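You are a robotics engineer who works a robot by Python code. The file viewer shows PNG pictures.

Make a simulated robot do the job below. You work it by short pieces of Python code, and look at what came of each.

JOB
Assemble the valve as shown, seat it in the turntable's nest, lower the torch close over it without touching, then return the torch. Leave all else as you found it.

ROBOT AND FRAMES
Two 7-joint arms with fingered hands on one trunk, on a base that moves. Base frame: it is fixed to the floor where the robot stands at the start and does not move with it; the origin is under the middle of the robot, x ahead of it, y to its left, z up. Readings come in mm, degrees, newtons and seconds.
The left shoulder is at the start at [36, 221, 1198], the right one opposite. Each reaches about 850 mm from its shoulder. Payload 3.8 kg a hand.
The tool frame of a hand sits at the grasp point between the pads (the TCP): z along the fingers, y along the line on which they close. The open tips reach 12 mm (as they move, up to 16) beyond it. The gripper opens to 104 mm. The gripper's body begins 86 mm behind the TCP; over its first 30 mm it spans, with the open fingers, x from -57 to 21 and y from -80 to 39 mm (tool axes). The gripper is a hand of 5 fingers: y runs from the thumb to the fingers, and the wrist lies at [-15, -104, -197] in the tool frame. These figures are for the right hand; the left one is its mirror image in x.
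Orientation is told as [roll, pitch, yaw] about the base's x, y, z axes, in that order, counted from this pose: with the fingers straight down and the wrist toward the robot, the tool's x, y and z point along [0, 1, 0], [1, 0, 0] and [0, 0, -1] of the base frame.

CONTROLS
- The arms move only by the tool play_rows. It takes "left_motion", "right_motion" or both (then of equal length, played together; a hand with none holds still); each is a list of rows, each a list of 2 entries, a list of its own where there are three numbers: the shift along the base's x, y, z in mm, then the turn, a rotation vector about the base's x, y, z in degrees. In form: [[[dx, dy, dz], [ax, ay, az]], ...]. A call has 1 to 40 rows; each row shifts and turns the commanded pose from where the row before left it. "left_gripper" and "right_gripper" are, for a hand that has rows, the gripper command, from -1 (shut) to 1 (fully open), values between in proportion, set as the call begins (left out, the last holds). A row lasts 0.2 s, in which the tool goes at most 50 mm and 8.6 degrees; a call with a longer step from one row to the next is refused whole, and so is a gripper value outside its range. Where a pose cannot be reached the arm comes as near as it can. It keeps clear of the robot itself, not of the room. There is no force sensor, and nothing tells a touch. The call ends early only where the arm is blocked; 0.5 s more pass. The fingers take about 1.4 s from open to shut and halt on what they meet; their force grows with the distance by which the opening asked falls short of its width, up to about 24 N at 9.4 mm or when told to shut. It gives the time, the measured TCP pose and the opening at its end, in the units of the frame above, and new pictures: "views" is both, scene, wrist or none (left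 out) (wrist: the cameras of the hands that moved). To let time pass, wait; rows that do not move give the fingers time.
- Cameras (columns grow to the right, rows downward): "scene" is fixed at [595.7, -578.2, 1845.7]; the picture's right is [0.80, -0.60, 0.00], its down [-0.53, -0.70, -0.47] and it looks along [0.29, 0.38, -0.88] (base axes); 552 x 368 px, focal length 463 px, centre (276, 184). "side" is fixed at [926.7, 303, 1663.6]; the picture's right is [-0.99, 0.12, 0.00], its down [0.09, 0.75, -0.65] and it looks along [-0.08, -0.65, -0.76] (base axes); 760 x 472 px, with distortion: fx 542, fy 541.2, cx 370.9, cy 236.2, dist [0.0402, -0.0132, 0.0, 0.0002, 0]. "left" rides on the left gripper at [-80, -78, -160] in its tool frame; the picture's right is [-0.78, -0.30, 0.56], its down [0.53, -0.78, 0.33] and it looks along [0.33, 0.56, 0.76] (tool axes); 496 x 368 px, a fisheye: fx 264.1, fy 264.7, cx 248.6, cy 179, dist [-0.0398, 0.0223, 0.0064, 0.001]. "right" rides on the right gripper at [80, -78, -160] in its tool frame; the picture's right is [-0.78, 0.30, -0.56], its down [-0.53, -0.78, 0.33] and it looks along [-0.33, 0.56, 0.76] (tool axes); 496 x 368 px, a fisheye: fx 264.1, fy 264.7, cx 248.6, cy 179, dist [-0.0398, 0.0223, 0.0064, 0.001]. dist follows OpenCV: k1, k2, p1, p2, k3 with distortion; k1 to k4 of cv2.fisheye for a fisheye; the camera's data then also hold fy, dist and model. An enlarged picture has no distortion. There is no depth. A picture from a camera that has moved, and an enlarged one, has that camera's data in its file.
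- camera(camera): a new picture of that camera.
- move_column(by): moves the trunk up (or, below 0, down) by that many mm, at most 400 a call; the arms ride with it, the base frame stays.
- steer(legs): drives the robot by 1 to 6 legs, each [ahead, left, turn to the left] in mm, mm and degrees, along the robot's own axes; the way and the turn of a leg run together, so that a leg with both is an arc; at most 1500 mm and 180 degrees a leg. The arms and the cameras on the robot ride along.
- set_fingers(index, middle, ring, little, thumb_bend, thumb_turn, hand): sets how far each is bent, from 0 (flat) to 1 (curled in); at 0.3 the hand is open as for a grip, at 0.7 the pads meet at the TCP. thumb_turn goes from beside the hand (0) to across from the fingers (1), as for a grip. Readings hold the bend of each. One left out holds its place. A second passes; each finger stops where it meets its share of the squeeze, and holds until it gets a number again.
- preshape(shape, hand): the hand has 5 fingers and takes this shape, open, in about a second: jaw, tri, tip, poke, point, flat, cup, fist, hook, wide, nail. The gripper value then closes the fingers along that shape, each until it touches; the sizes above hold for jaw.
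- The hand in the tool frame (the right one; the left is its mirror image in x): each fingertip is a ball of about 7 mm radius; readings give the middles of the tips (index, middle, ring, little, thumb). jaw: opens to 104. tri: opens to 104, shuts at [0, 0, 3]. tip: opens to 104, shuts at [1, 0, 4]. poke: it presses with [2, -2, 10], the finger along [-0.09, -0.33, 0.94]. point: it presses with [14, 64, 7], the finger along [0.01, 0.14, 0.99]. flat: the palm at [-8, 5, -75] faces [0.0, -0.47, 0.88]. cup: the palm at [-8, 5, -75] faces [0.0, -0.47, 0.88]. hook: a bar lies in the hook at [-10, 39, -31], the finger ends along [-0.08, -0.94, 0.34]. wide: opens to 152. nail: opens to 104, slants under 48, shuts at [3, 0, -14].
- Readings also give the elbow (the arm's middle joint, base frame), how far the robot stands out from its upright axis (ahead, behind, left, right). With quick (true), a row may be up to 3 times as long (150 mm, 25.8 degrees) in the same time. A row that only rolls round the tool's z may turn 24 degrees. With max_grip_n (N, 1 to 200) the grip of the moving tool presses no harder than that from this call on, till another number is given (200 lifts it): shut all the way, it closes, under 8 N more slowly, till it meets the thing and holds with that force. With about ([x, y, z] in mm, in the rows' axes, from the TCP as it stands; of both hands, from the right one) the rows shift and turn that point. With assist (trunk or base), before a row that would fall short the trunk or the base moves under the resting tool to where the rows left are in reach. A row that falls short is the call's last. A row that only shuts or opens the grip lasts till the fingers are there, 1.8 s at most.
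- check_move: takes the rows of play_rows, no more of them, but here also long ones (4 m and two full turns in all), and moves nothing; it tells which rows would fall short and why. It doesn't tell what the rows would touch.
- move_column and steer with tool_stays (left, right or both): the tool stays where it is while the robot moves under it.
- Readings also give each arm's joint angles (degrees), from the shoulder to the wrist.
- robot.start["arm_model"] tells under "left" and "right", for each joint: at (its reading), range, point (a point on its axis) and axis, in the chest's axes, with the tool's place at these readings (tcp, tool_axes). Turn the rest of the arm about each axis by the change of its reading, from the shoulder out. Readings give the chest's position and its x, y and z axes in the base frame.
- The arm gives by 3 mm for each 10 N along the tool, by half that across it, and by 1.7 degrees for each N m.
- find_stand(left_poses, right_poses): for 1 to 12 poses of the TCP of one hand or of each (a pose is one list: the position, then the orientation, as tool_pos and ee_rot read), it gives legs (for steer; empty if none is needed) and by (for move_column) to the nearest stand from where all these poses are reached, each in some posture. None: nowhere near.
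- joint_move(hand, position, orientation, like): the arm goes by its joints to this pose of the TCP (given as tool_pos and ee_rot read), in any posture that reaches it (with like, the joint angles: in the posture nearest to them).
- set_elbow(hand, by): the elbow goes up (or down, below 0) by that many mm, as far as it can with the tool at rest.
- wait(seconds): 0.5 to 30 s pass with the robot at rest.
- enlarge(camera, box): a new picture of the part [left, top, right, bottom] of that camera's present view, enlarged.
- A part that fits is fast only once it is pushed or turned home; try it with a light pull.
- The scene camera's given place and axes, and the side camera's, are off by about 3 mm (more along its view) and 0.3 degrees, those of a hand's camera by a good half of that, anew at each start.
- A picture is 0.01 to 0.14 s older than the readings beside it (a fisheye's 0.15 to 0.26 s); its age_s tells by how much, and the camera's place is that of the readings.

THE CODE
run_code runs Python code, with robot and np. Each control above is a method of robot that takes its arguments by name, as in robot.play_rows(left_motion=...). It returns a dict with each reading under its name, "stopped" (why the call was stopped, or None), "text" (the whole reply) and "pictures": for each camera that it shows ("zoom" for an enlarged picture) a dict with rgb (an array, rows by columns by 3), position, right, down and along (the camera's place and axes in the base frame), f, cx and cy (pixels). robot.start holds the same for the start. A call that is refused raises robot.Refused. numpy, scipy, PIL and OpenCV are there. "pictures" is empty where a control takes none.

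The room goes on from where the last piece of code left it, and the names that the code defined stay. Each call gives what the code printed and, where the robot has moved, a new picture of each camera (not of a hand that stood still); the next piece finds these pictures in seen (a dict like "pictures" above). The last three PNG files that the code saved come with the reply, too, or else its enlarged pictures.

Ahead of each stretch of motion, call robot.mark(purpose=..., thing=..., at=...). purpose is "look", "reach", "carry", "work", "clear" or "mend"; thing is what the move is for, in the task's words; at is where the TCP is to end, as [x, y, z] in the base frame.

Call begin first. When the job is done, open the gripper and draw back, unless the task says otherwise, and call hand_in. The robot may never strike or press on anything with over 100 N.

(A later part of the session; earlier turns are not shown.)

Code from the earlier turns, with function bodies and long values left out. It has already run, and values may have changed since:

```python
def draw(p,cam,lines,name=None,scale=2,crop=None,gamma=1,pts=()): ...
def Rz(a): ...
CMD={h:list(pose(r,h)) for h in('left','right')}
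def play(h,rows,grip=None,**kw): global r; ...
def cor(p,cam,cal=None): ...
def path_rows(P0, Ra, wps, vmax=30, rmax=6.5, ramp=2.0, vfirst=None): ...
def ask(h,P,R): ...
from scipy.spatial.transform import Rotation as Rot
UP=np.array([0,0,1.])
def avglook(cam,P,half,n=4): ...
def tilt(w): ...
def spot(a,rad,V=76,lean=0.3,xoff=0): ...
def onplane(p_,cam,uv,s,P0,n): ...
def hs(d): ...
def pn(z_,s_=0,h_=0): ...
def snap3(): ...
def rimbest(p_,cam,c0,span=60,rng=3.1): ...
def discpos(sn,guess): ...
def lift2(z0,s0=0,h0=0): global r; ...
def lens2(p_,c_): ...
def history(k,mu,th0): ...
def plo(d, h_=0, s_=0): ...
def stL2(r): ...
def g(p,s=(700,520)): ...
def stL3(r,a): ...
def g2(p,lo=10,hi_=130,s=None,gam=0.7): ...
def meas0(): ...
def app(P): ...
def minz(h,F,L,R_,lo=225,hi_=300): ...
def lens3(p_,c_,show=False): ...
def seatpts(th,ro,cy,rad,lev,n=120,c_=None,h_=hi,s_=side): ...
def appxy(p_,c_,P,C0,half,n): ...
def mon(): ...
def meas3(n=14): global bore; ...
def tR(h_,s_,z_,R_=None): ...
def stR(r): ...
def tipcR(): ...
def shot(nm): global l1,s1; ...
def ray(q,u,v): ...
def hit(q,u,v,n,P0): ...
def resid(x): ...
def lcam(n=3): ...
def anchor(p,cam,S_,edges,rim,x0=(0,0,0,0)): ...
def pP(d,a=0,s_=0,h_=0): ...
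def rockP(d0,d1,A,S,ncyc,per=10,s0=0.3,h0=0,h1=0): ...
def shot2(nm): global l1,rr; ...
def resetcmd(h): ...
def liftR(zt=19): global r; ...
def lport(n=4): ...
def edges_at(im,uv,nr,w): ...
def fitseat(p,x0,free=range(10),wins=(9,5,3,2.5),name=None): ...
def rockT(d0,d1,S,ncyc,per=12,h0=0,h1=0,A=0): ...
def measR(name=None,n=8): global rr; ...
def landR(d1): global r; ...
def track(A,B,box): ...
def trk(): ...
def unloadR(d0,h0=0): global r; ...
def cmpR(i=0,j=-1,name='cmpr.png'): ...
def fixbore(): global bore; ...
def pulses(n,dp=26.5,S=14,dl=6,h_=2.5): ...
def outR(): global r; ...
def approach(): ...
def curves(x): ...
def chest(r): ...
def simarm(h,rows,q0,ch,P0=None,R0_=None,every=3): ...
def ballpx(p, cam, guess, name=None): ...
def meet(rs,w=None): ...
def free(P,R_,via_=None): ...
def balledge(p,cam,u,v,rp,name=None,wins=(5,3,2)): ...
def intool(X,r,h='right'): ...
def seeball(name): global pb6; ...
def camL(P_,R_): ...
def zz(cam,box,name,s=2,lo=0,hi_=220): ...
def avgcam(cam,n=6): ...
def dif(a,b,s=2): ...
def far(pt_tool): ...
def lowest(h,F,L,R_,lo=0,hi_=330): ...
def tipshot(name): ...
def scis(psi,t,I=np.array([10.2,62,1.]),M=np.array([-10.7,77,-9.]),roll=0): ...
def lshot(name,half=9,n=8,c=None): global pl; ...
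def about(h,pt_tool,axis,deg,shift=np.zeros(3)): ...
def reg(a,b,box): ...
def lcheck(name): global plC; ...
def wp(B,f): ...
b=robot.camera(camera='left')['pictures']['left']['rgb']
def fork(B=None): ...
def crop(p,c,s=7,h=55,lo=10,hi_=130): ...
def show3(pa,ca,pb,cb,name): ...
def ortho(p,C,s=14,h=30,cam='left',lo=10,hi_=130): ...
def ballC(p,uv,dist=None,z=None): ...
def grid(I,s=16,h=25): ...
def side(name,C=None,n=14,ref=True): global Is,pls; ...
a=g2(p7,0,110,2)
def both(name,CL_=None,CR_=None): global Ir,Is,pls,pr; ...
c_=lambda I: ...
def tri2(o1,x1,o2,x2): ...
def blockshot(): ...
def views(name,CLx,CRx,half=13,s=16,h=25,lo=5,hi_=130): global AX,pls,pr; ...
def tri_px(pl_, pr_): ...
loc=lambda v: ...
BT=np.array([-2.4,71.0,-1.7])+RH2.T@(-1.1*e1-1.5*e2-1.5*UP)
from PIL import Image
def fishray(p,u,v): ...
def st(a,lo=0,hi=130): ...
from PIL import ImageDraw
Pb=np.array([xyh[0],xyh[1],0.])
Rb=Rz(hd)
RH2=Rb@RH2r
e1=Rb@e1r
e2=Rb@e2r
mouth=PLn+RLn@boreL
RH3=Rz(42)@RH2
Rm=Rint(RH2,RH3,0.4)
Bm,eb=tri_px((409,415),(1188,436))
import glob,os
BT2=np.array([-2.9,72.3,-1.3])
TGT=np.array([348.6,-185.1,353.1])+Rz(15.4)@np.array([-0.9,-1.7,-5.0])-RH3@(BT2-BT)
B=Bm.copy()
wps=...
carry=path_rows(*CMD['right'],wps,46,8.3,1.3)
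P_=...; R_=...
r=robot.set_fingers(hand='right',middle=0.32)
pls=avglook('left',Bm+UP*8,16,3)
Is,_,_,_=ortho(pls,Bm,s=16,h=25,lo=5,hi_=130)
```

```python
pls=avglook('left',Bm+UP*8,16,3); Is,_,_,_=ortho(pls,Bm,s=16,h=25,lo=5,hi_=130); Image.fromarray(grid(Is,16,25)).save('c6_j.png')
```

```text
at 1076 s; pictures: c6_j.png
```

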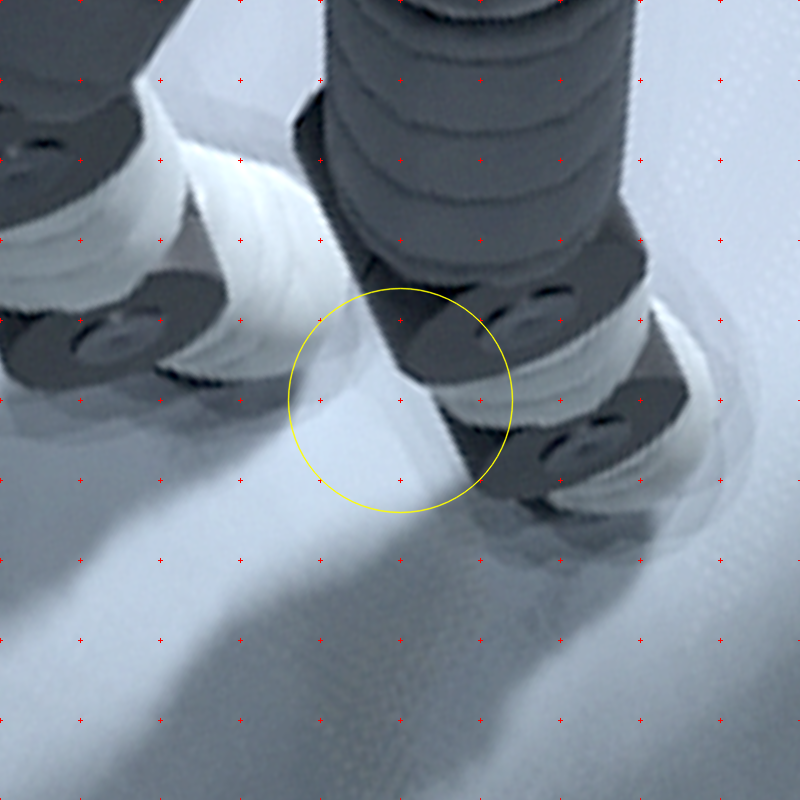

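```python
pl0=robot.camera(camera='left'); pr0=robot.camera(camera='right')
print(pr0['clock'],pr0['right_bend'],pr0['right_fingertips'])
a=pl0['pictures']['left']['rgb']; b=pr0['pictures']['right']['rgb']
Image.fromarray(np.hstack([st(a,0,140),st(b,0,140)])).resize((1984,736),Image.BICUBIC).save('c6_k.png')
```

```text
Traceback (most recent call last):
  File "code448", line 2, in <module>
    print(pr0['clock'],pr0['right_bend'],pr0['right_fingertips'])
          ~~~^^^^^^^^^
KeyError: 'clock'
at 1076 s; pictures: none, as the robot has not moved
```

```python
a=pl0['pictures']['left']['rgb']; b=pr0['pictures']['right']['rgb']
Image.fromarray(np.hstack([st(a,0,140),st(b,0,140)])).resize((1984,736),Image.BICUBIC).save('c6_k.png')
```

```text
at 1076 s; pictures: c6_k.png
```

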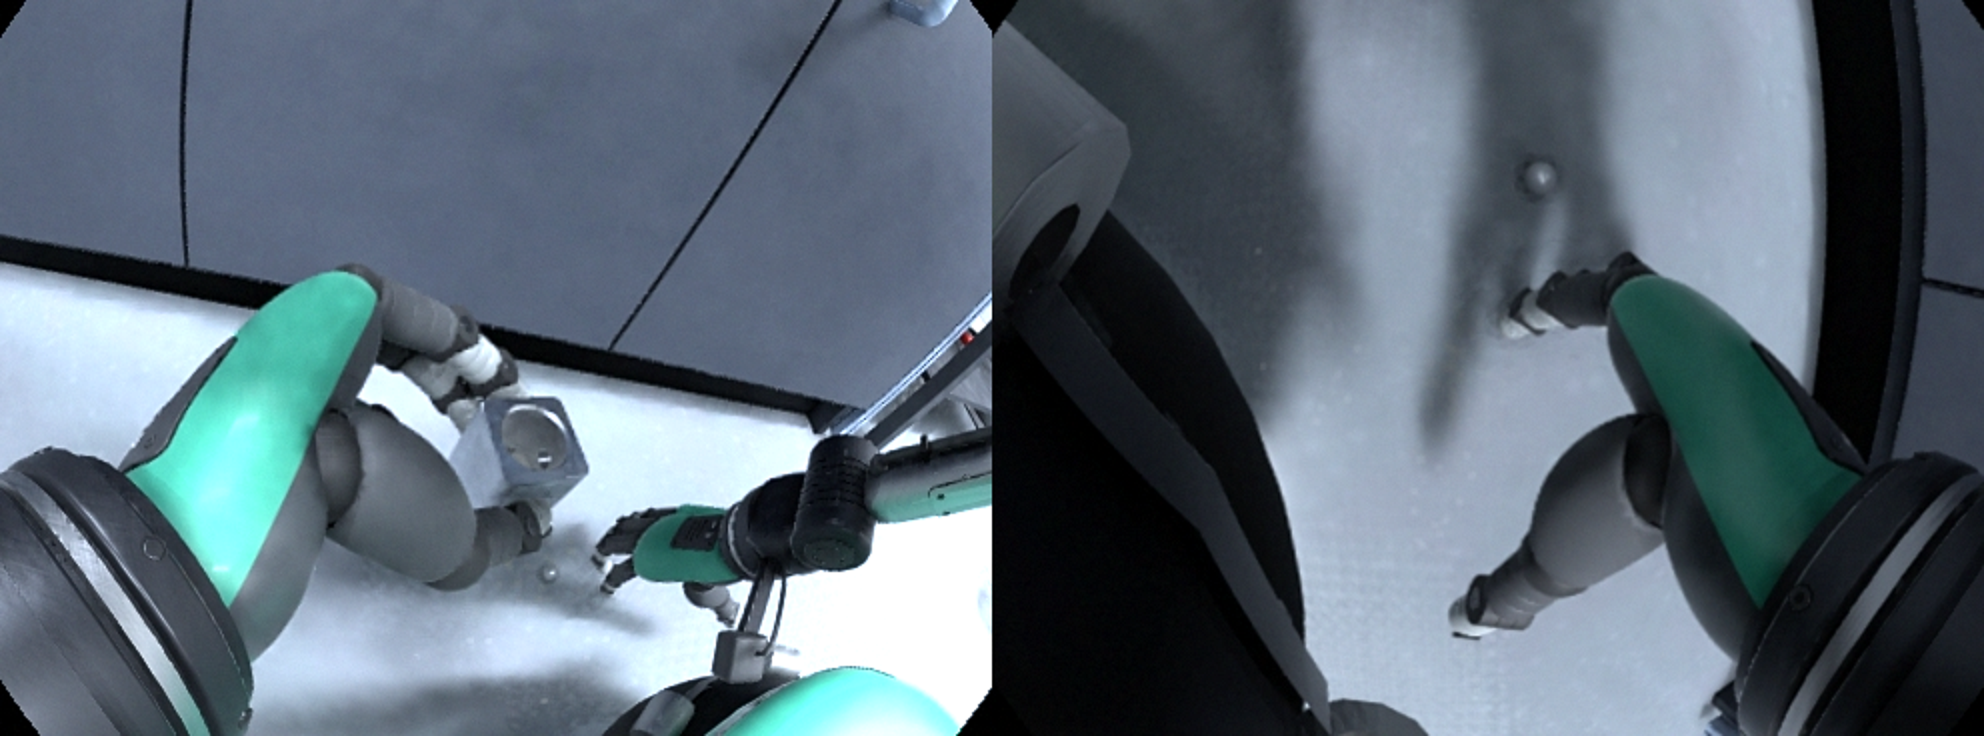

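```python
o1,d1=fishray(pl0['pictures']['left'],273.3,287); o2,d2=fishray(pr0['pictures']['right'],273,89)
B1=o1+d1*(7-o1[2])/d1[2]; B2=o2+d2*(7-o2[2])/d2[2]; print(B1,B2)
B=(B1+B2)/2
pl_=avglook('left',B,25,4); pr_=avglook('right',B,25,4)
Image.fromarray(np.hstack([draw(pl_,'left',[],scale=1,pts=[B],gamma=.7),draw(pr_,'right',[],scale=1,pts=[B],gamma=.7)])).save('c6_l.png')
print(Rb.T@(B-Pb), loc(B-Bm))
for dz in (0,-5,-10): print(dz,ask('right',CMD['right'][0]+B-np.r_[Bm[:2],7]+UP*dz,RH2))
print(robot.check_move(right_motion=[[[0,0,0],[0,0,0]]])['text'])
print([(j['range']) for j in robot.start['arm_model']['right']['joints']] if 'joints' in robot.start['arm_model']['right'] else robot.start['arm_model']['right'])
```

```text
[ 369.92 -278.91    7.  ] [ 369.66 -282.73    7.  ]
[ 319.88 -279.67    7.  ] [41.2  40.99 -0.52]
0 every row is in reach
-5 every row is in reach
-10 right hand would fall short: row 1 (row 1: the arm is stretched; short by 9.0 mm and 0.0 degrees; no clear posture reaches the last pose from here; with assist the robot looks for a place from which the rows are in reach)
every row is in reach
right fingertips at the last pose, as now bent (base frame): [[327.0, -331.0, 9.0], [353.0, -339.0, 8.0], [368.0, -349.0, 17.0], [381.0, -358.0, 41.0], [247.0, -384.0, 79.0]]
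{'at': [-3.98, 146.35, -34.04, 122.23, 57.34, 5.82, 76.61], 'range': [[-66.0, 170.0], [-23.0, 147.0], [-147.0, 147.0], [2.0, 144.0], [-164.0, 164.0], [-115.0, 115.0], [-172.0, 172.0]], 'point': [[39.7, -152.0, 0.3], [39.7, -221.0, 0.3], [44.8, -269.5, 73.0], [80.4, -396.6, 231.9], [162.8, -428.1, 167.9], [307.9, -450.2, -0.1], [344.8, -450.2, -40.8]], 'axis': [[0.0, -1.0, 0.0001], [-0.9976, 0.0, 0.0691], [0.0576, -0.554, 0.8305], [0.5902, 0.6899, 0.4193], [0.6505, -0.0988, -0.7531], [0.721, -0.2315, 0.6531], [0.6714, -0.0001, -0.7411]], 'slides': [False, False, False, False, False, False, False], 'tcp': [429.6, -435.2, -187.1], 'tool_axes': [[0.0, 1.0, -0.0001], [0.9959, 0.0, 0.0901], [0.0901, -0.0001, -0.9959]]}
at 1076 s; pictures: scene, right, side, c6_l.png
```

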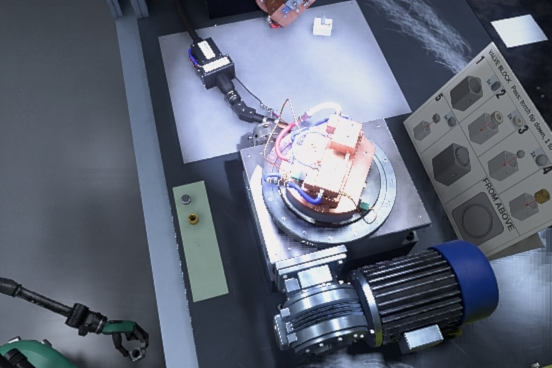

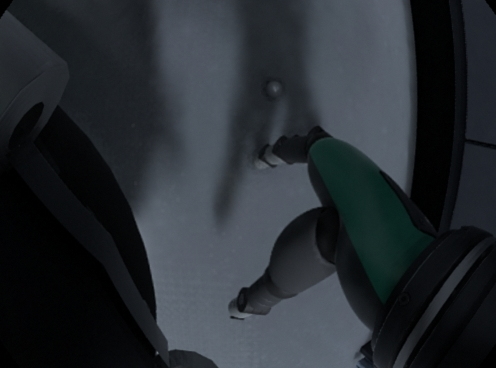

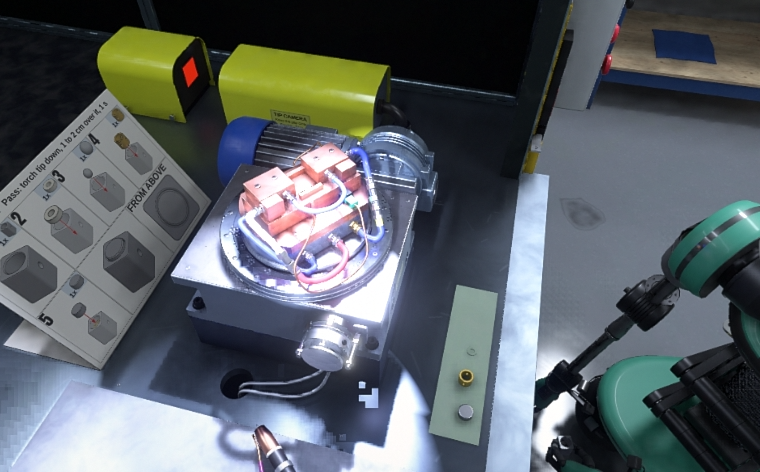

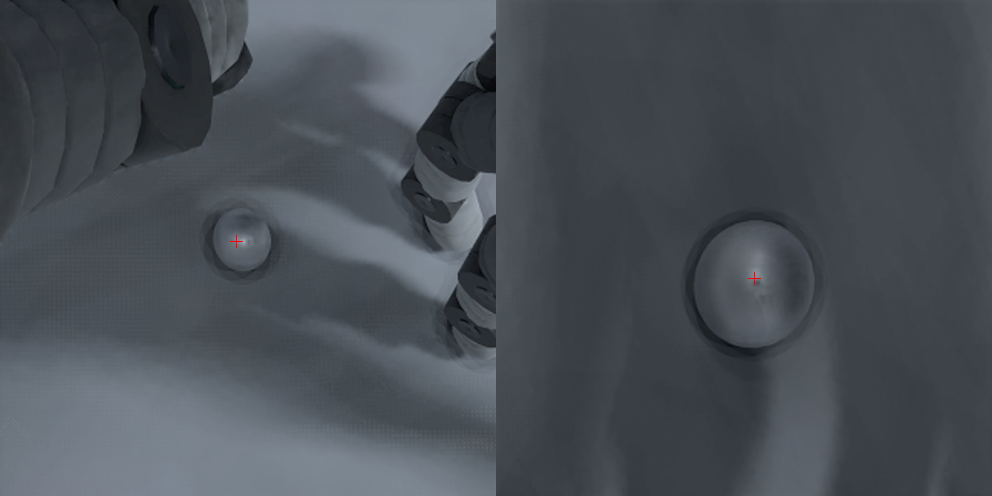

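```python
Bl=hit(cor(pl_,'left'),243,240,UP,np.array([0,0,7.])); Br=hit(cor(pr_,'right'),258.5,283.5,UP,np.array([0,0,7.])); print(Bl,Br)
Bn_=(Bl+Br)/2; Bold=np.array([343.6,-332.0,7.])
PPRE=CMD['right'][0].copy()
Pn=PPRE+(Bn_-Bold)+0.9*e2-0.6*e1
robot.mark(purpose='mend',thing='steel ball',at=[float(x) for x in Pn])
r=play('right',path_rows(*CMD['right'],[(PPRE+UP*18+(Pn-PPRE)*0.25,None),(Pn+UP*24,None)],14,6,2),max_grip_n=24)
r=robot.preshape(shape='wide',hand='right')
r=robot.set_fingers(hand='right',index=0.30,thumb_bend=0.35)
r=robot.wait(seconds=0.7)
r=robot.set_fingers(hand='right',index=0.255); print(r['right_bend'],r['right_fingertips'],r['clock'])
r=play('right',path_rows(*CMD['right'],[(Pn+UP*7,None)],6,6,2),max_grip_n=14)
B=Bn_.copy(); views('c6_m.png',B,B,half=16)
```

```text
[ 369.55 -282.76    7.  ] [ 369.53 -281.32    7.  ]
t 1077.7 stop None | cmd [ 307.64 -304.71   70.11] [-11.94  34.01  19.86] | read [ 307.2 -304.2   69.6] [-11.7, 34.1, 19.9] gap 100.8
 tips [[6.1, 62.8, 0.7], [-9.6, 78.1, -5.3], [-28.2, 84.2, -17.4], [-46.0, 77.5, -38.0], [-16.5, -50.4, 0.4]] q [18.9, 8.9, -12.0, 46.7, -7.2, -31.8, 11.5]
[0.25, 0.16, 0.12, 0.0, 0.33, 1.0] [[6.9, 65.5, 0.3], [-10.9, 83.0, -12.7], [-28.2, 84.2, -17.4], [-46.0, 77.5, -38.0], [-16.7, -49.7, 1.8]] 1081.4
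t 1082.9 stop None | cmd [ 307.64 -304.71   53.11] [-11.94  34.01  19.86] | read [ 308.3 -303.6   53.2] [-11.6, 34.1, 19.9] gap 106.9
 tips [[6.9, 65.5, 0.3], [-10.9, 83.0, -12.7], [-28.2, 84.2, -17.4], [-46.0, 77.5, -38.0], [-17.4, -53.8, 0.2]] q [25.1, 7.1, -12.1, 34.1, -9.4, -25.7, 13.0]
left v,x,y [-0.04 -0.51 -0.86] [-1.    0.09  0.  ] [ 0.07  0.86 -0.51] 492 | right [ 0.22 -0.46 -0.86] [-0.9  -0.43  0.  ] [-0.37  0.78 -0.51] 238
at 1083 s; pictures: scene, right, side, c6_m.png
```

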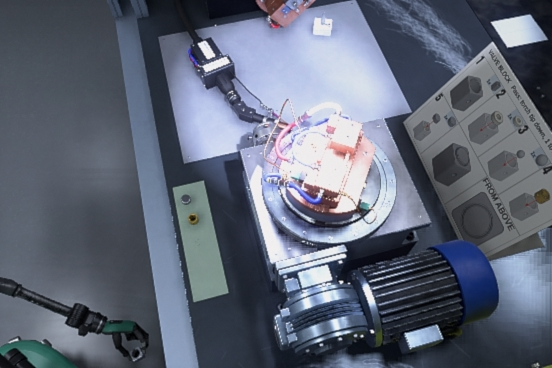

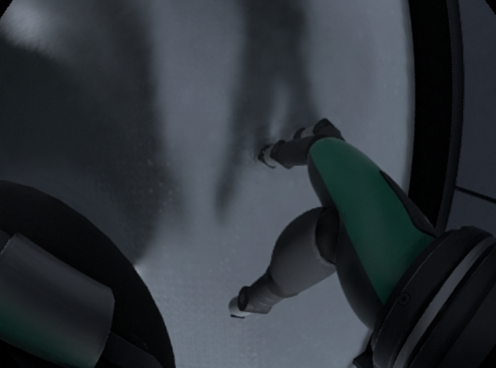

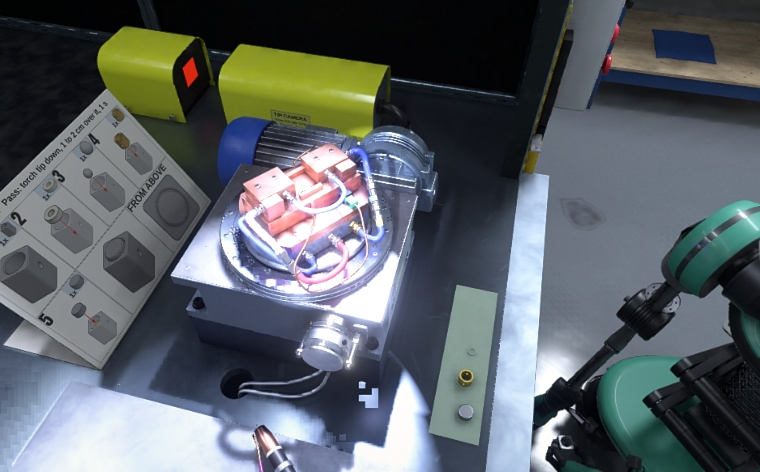

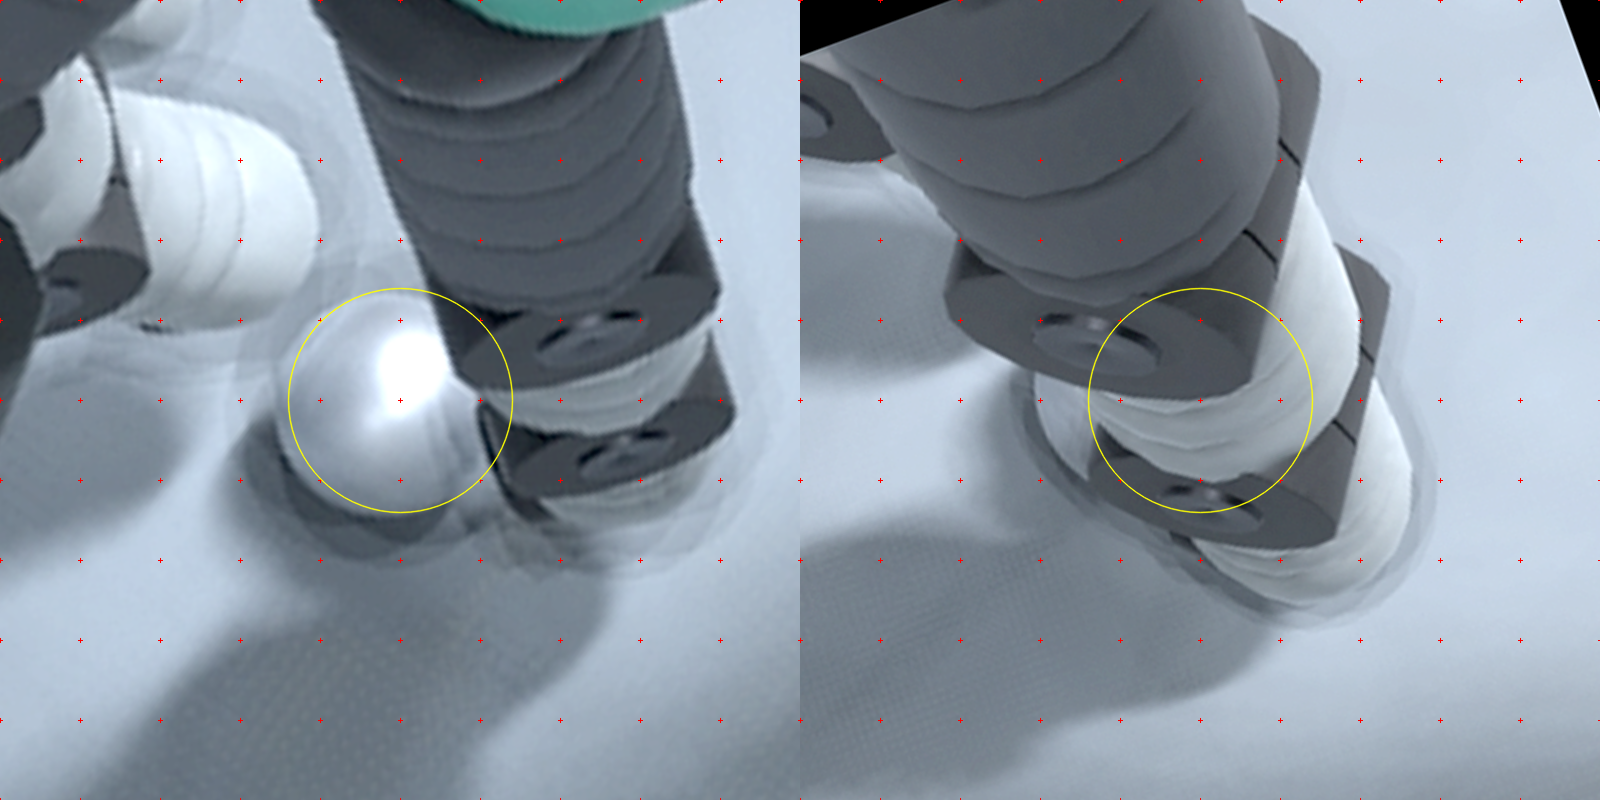

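```python
Bm3,eb=tri_px((388,405),(1141,393)); Im,ei=tri_px((599,413),(1291,485)); print(Bm3,eb,Im,ei,loc(Im-Bm3))
r=play('right',path_rows(*CMD['right'],[(CMD['right'][0]+0.8*e1+0.4*e2-6.6*UP,None)],2.5,6,1.5))
views('c6_n.png',B,B,half=16)
```

```text
[ 368.95 -276.29   15.77] 0.3035730877779474 [ 355.59 -274.76   22.5 ] 0.15662997856888392 [-12.25   5.55   6.73]
t 1084.4 stop None | cmd [ 308.28 -304.08   46.51] [-11.94  34.01  19.86] | read [ 309.5 -302.    44.6] [-11.7, 34.1, 19.9] gap 107.2
 tips [[6.9, 65.5, 0.3], [-10.9, 83.0, -12.7], [-28.2, 84.2, -17.4], [-46.0, 77.5, -38.0], [-17.4, -53.8, 0.2]] q [28.8, 6.2, -12.1, 27.1, -11.0, -22.5, 14.3]
left v,x,y [-0.04 -0.51 -0.86] [-1.    0.09  0.  ] [ 0.07  0.86 -0.51] 492 | right [ 0.23 -0.48 -0.85] [-0.91 -0.42  0.  ] [-0.36  0.77 -0.53] 233
at 1084 s; pictures: scene, right, side, c6_n.png
```

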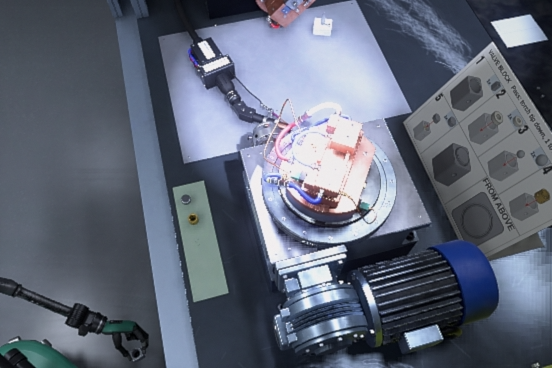

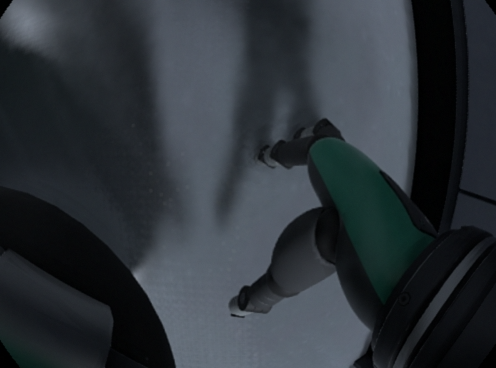

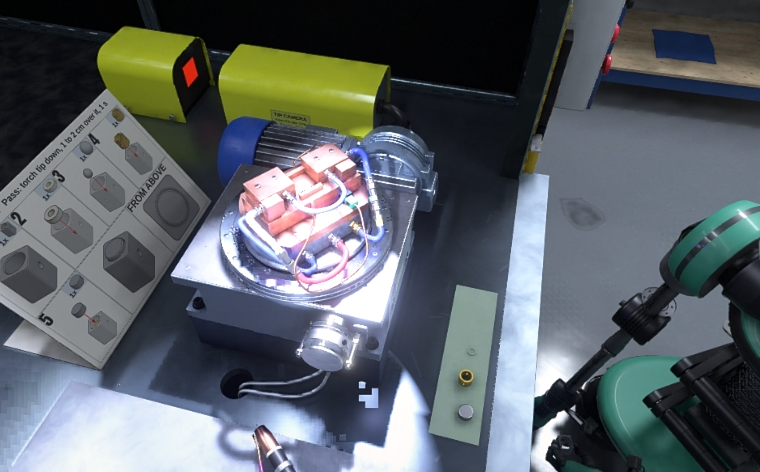

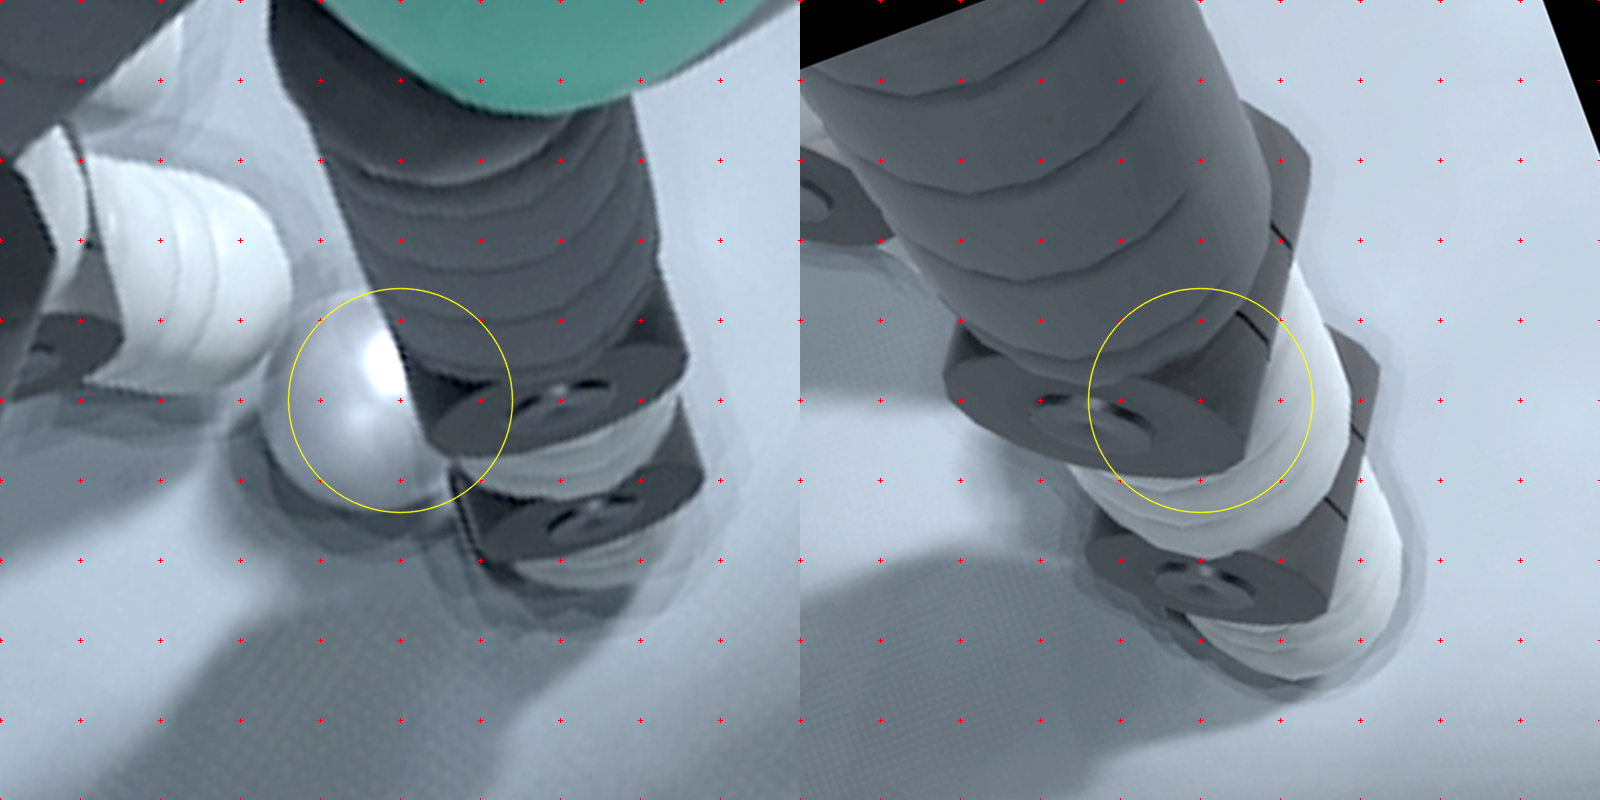

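```python
wps=[(CMD['right'][0]+UP*45+e1*3,RH2),(B+Rb@np.array([22,8,0])+UP*200-Rm@BT,Rm),(TGT+Rb@np.array([-10,-45,13]),RH3),(TGT,RH3)]
carry=path_rows(*CMD['right'],wps,47,8.4,1.15); print(len(carry))
P_,R_=CMD['right']
for dp,dr in carry:
    P_=P_+dp; R_=Rot.from_rotvec(np.radians(dr)).as_matrix()@R_; print(np.round(np.linalg.norm(dp)),np.round(np.linalg.norm(dr),1),np.round(Rb.T@(P_+R_@BT2-(TGT+RH3@BT2-UP*18))))
print(robot.check_move(right_motion=carry)['text'][:400])
```

```text
11
17.0 0.0 [ -58. -137. -266.]
40.0 1.3 [ -55. -136. -226.]
41.0 4.2 [ -49. -133. -186.]
41.0 4.2 [ -42. -131. -146.]
39.0 4.2 [ -35. -128. -108.]
37.0 5.2 [ -30. -122.  -71.]
44.0 7.1 [ -24. -106.  -29.]
44.0 7.1 [-17. -81.   9.]
33.0 7.1 [-11. -52.  30.]
34.0 1.6 [ -4. -18.  26.]
20.0 0.0 [ 0.  0. 18.]
every row is in reach
right fingertips at the last pose, as now bent (base frame): [[368.0, -137.0, 309.0], [392.0, -124.0, 313.0], [408.0, -127.0, 319.0], [424.0, -125.0, 342.0], [343.0, -233.0, 380.0]]
at 1084 s; pictures: scene, side
```

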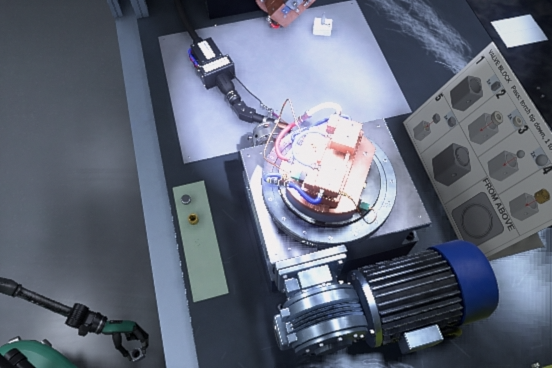

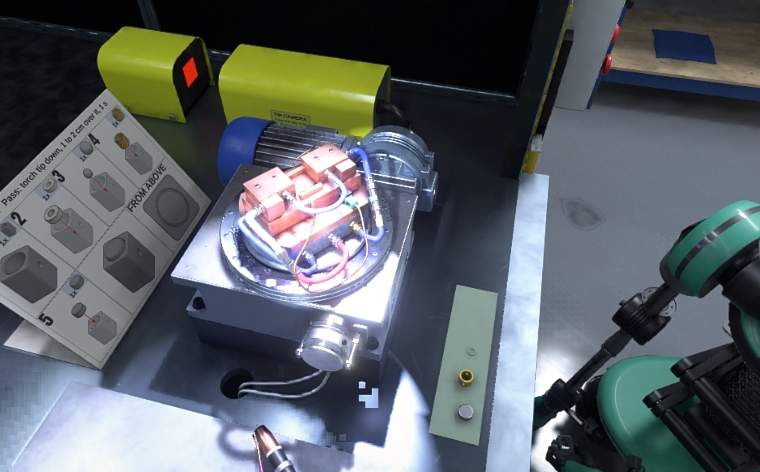

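```python
M0=TGT+RH3@BT2-UP*18
pts=[(-58,-137,-256),(-54,-135,-208),(-48,-132,-160),(-41,-128,-112),(-33,-120,-65),(-25,-103,-20),(-17,-75,17),(-9,-40,32),(-2,-10,24),(0,0,18)]
yw=[0,3,9,16,23,30,36,41,42,42]
P_,R_=CMD['right']; carry=[]
for pt,y_ in zip(pts,yw):
    Rn=Rz(y_)@RH2; Pn_=M0+Rb@np.array(pt,float)-Rn@BT2
    carry.append([(Pn_-P_).tolist(),Rot.from_matrix(Rn@R_.T).as_rotvec(degrees=True).tolist()]); P_,R_=Pn_,Rn
print([round(float(np.linalg.norm(a)),1) for a,b in carry])
ok=robot.check_move(right_motion=carry)['text']; print(ok[:60])
assert max(np.linalg.norm(a) for a,b in carry)<49.9 and ok.startswith('every row')
robot.mark(purpose='carry',thing='steel ball',at=[float(x) for x in TGT])
r1=robot.set_fingers(hand='right',middle=0.32)
r2=robot.play_rows(right_motion=carry,views='wrist')
r3=robot.set_fingers(hand='right',middle=0.12)
r=r3; CMD['right']=[P_.copy(),R_.copy()]
for x in (r1,r2,r3): print(x['clock'],x['stopped'],x['right_tool_pos'],x['right_bend'],x['right_fingertips'][:2])
Image.fromarray(st(r2['pictures']['right']['rgb'],0,140)).resize((992,736),Image.BICUBIC).save('c6_o.png')
```

```text
[27.1, 48.2, 48.6, 48.9, 48.1, 47.5, 44.8, 36.0, 31.2, 11.8]
every row is in reach
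right fingertips at the last pose, as 
1085.7 None [309.7, -302.6, 45.3] [0.26, 0.18, 0.12, 0.0, 0.33, 1.0] [[7.2, 64.9, 0.6], [-12.5, 80.7, -6.3]]
1088.3 None [348.7, -188.1, 347.2] [0.26, 0.19, 0.12, 0.0, 0.33, 1.0] [[7.4, 62.8, 0.8], [-8.9, 78.7, -5.6]]
1089.6 None [348.9, -188.0, 346.8] [0.26, 0.16, 0.12, 0.0, 0.33, 1.0] [[7.4, 62.8, 0.8], [-12.0, 83.1, -3.0]]
at 1090 s; pictures: scene, right, side, c6_o.png
```

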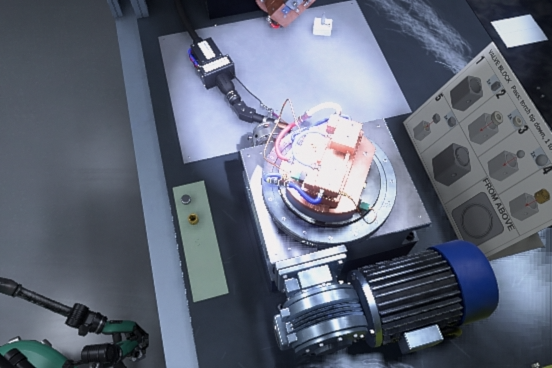

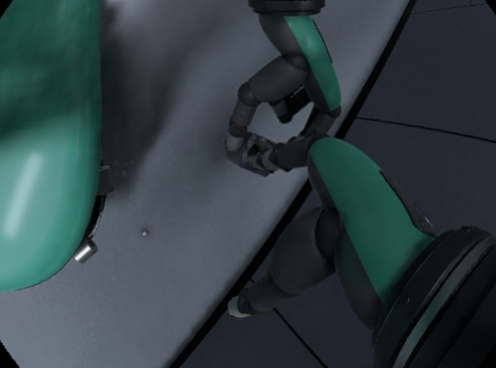

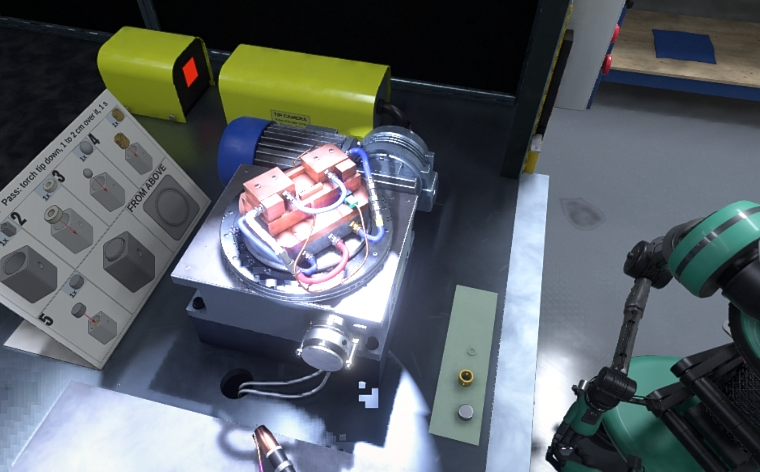

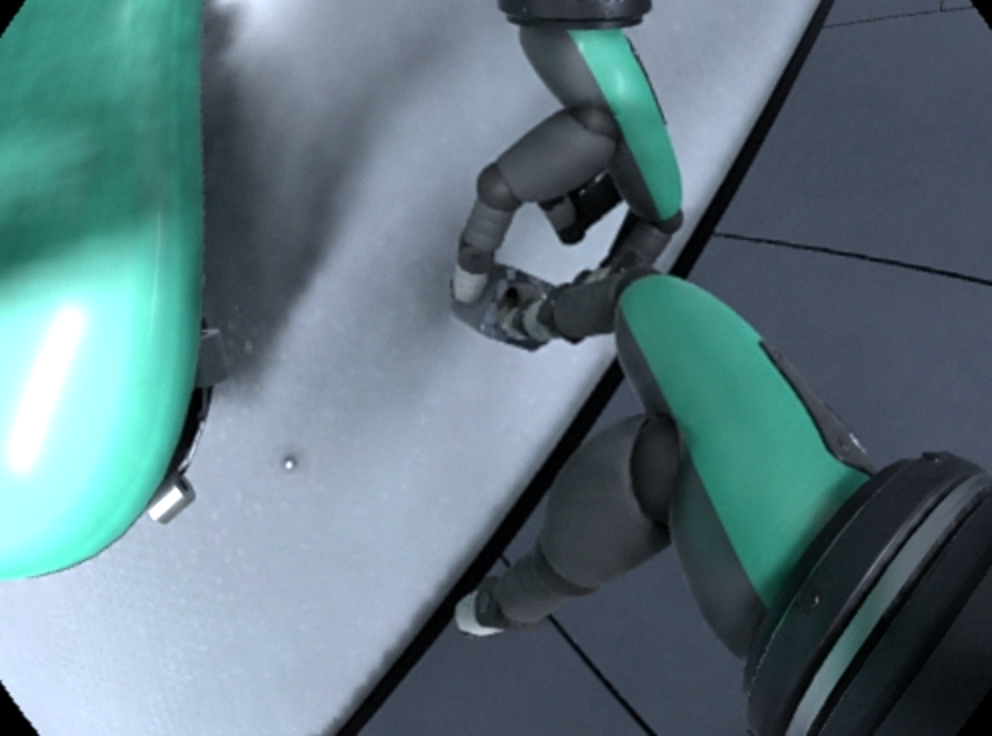

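```python
pr0=robot.camera(camera='right')['pictures']['right']; o2,d2=fishray(pr0,145,232); B2=o2+d2*(7-o2[2])/d2[2]; print(B2,loc(B2-B),Rb.T@(B2-Pb))
fs=sorted(glob.glob('c[45]_*.png'),key=os.path.getmtime); print([(f,Image.open(f).size) for f in fs[-45:]])
sel=[f for f in fs if Image.open(f).size==(1600,800)][-20:]
tiles=[]
for f in sel:
    im=Image.open(f).convert('RGB').crop((0,100,800,700)).resize((400,300),Image.LANCZOS); ImageDraw.Draw(im).text((5,285),f,fill=(255,0,0)); tiles.append(np.array(im))
while len(tiles)%5: tiles.append(np.zeros_like(tiles[0]))
Image.fromarray(np.vstack([np.hstack(tiles[i:i+5]) for i in range(0,len(tiles),5)])).save('c6_p.png')
```

```text
[ 325.39 -357.25    7.  ] [-65.07 -58.07  -0.  ] [ 253.52 -338.07    7.  ]
[('c5_or8.png', (1600, 800)), ('c5_or9.png', (1600, 800)), ('c5_or10.png', (1600, 800)), ('c5_h8.png', (992, 992)), ('c5_e2.png', (800, 800)), ('c5_still.png', (1978, 480)), ('c5_or11.png', (1600, 800)), ('c5_orr1.png', (800, 800)), ('c5_b1.png', (1600, 800)), ('c5_b2.png', (1600, 800)), ('c5_b3.png', (1600, 800)), ('c5_b4.png', (1600, 800)), ('c5_b5.png', (1600, 800)), ('c5_creep.png', (1920, 640)), ('c5_carry2.png', (1520, 946)), ('c5_lost.png', (992, 496)), ('c5_bench.png', (1468, 472)), ('c5_g1.png', (1520, 944)), ('c5_g2.png', (1984, 992)), ('c5_f1.png', (992, 992)), ('c5_g3.png', (992, 992)), ('c5_g4.png', (1984, 992)), ('c5_h9.png', (992, 992)), ('c5_v1.png', (1600, 800)), ('c5_g5.png', (1984, 992)), ('c5_v2.png', (1600, 800)), ('c5_v3.png', (1600, 800)), ('c5_v4.png', (1600, 800)), ('c5_g6.png', (1984, 992)), ('c5_v5.png', (1600, 800)), ('c5_v6.png', (1600, 800)), ('c5_ho1.png', (1984, 992)), ('c5_lost2.png', (1984, 992)), ('c5_lost3.png', (992, 992)), ('c5_f2.png', (992, 992)), ('c5_v7.png', (1600, 800)), ('c5_g7.png',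 (1984, 992)), ('c5_v8.png', (1600, 800)), ('c5_v9.png', (1600, 800)), ('c5_v10.png', (1600, 800)), ('c5_v11.png', (1600, 800)), ('c5_v12.png', (1600, 800)), ('c5_v13.png', (1600, 800)), ('c5_v14.png', (1600, 800)), ('c5_v15.png', (1600, 800))]
at 1090 s; pictures: c6_p.png
```

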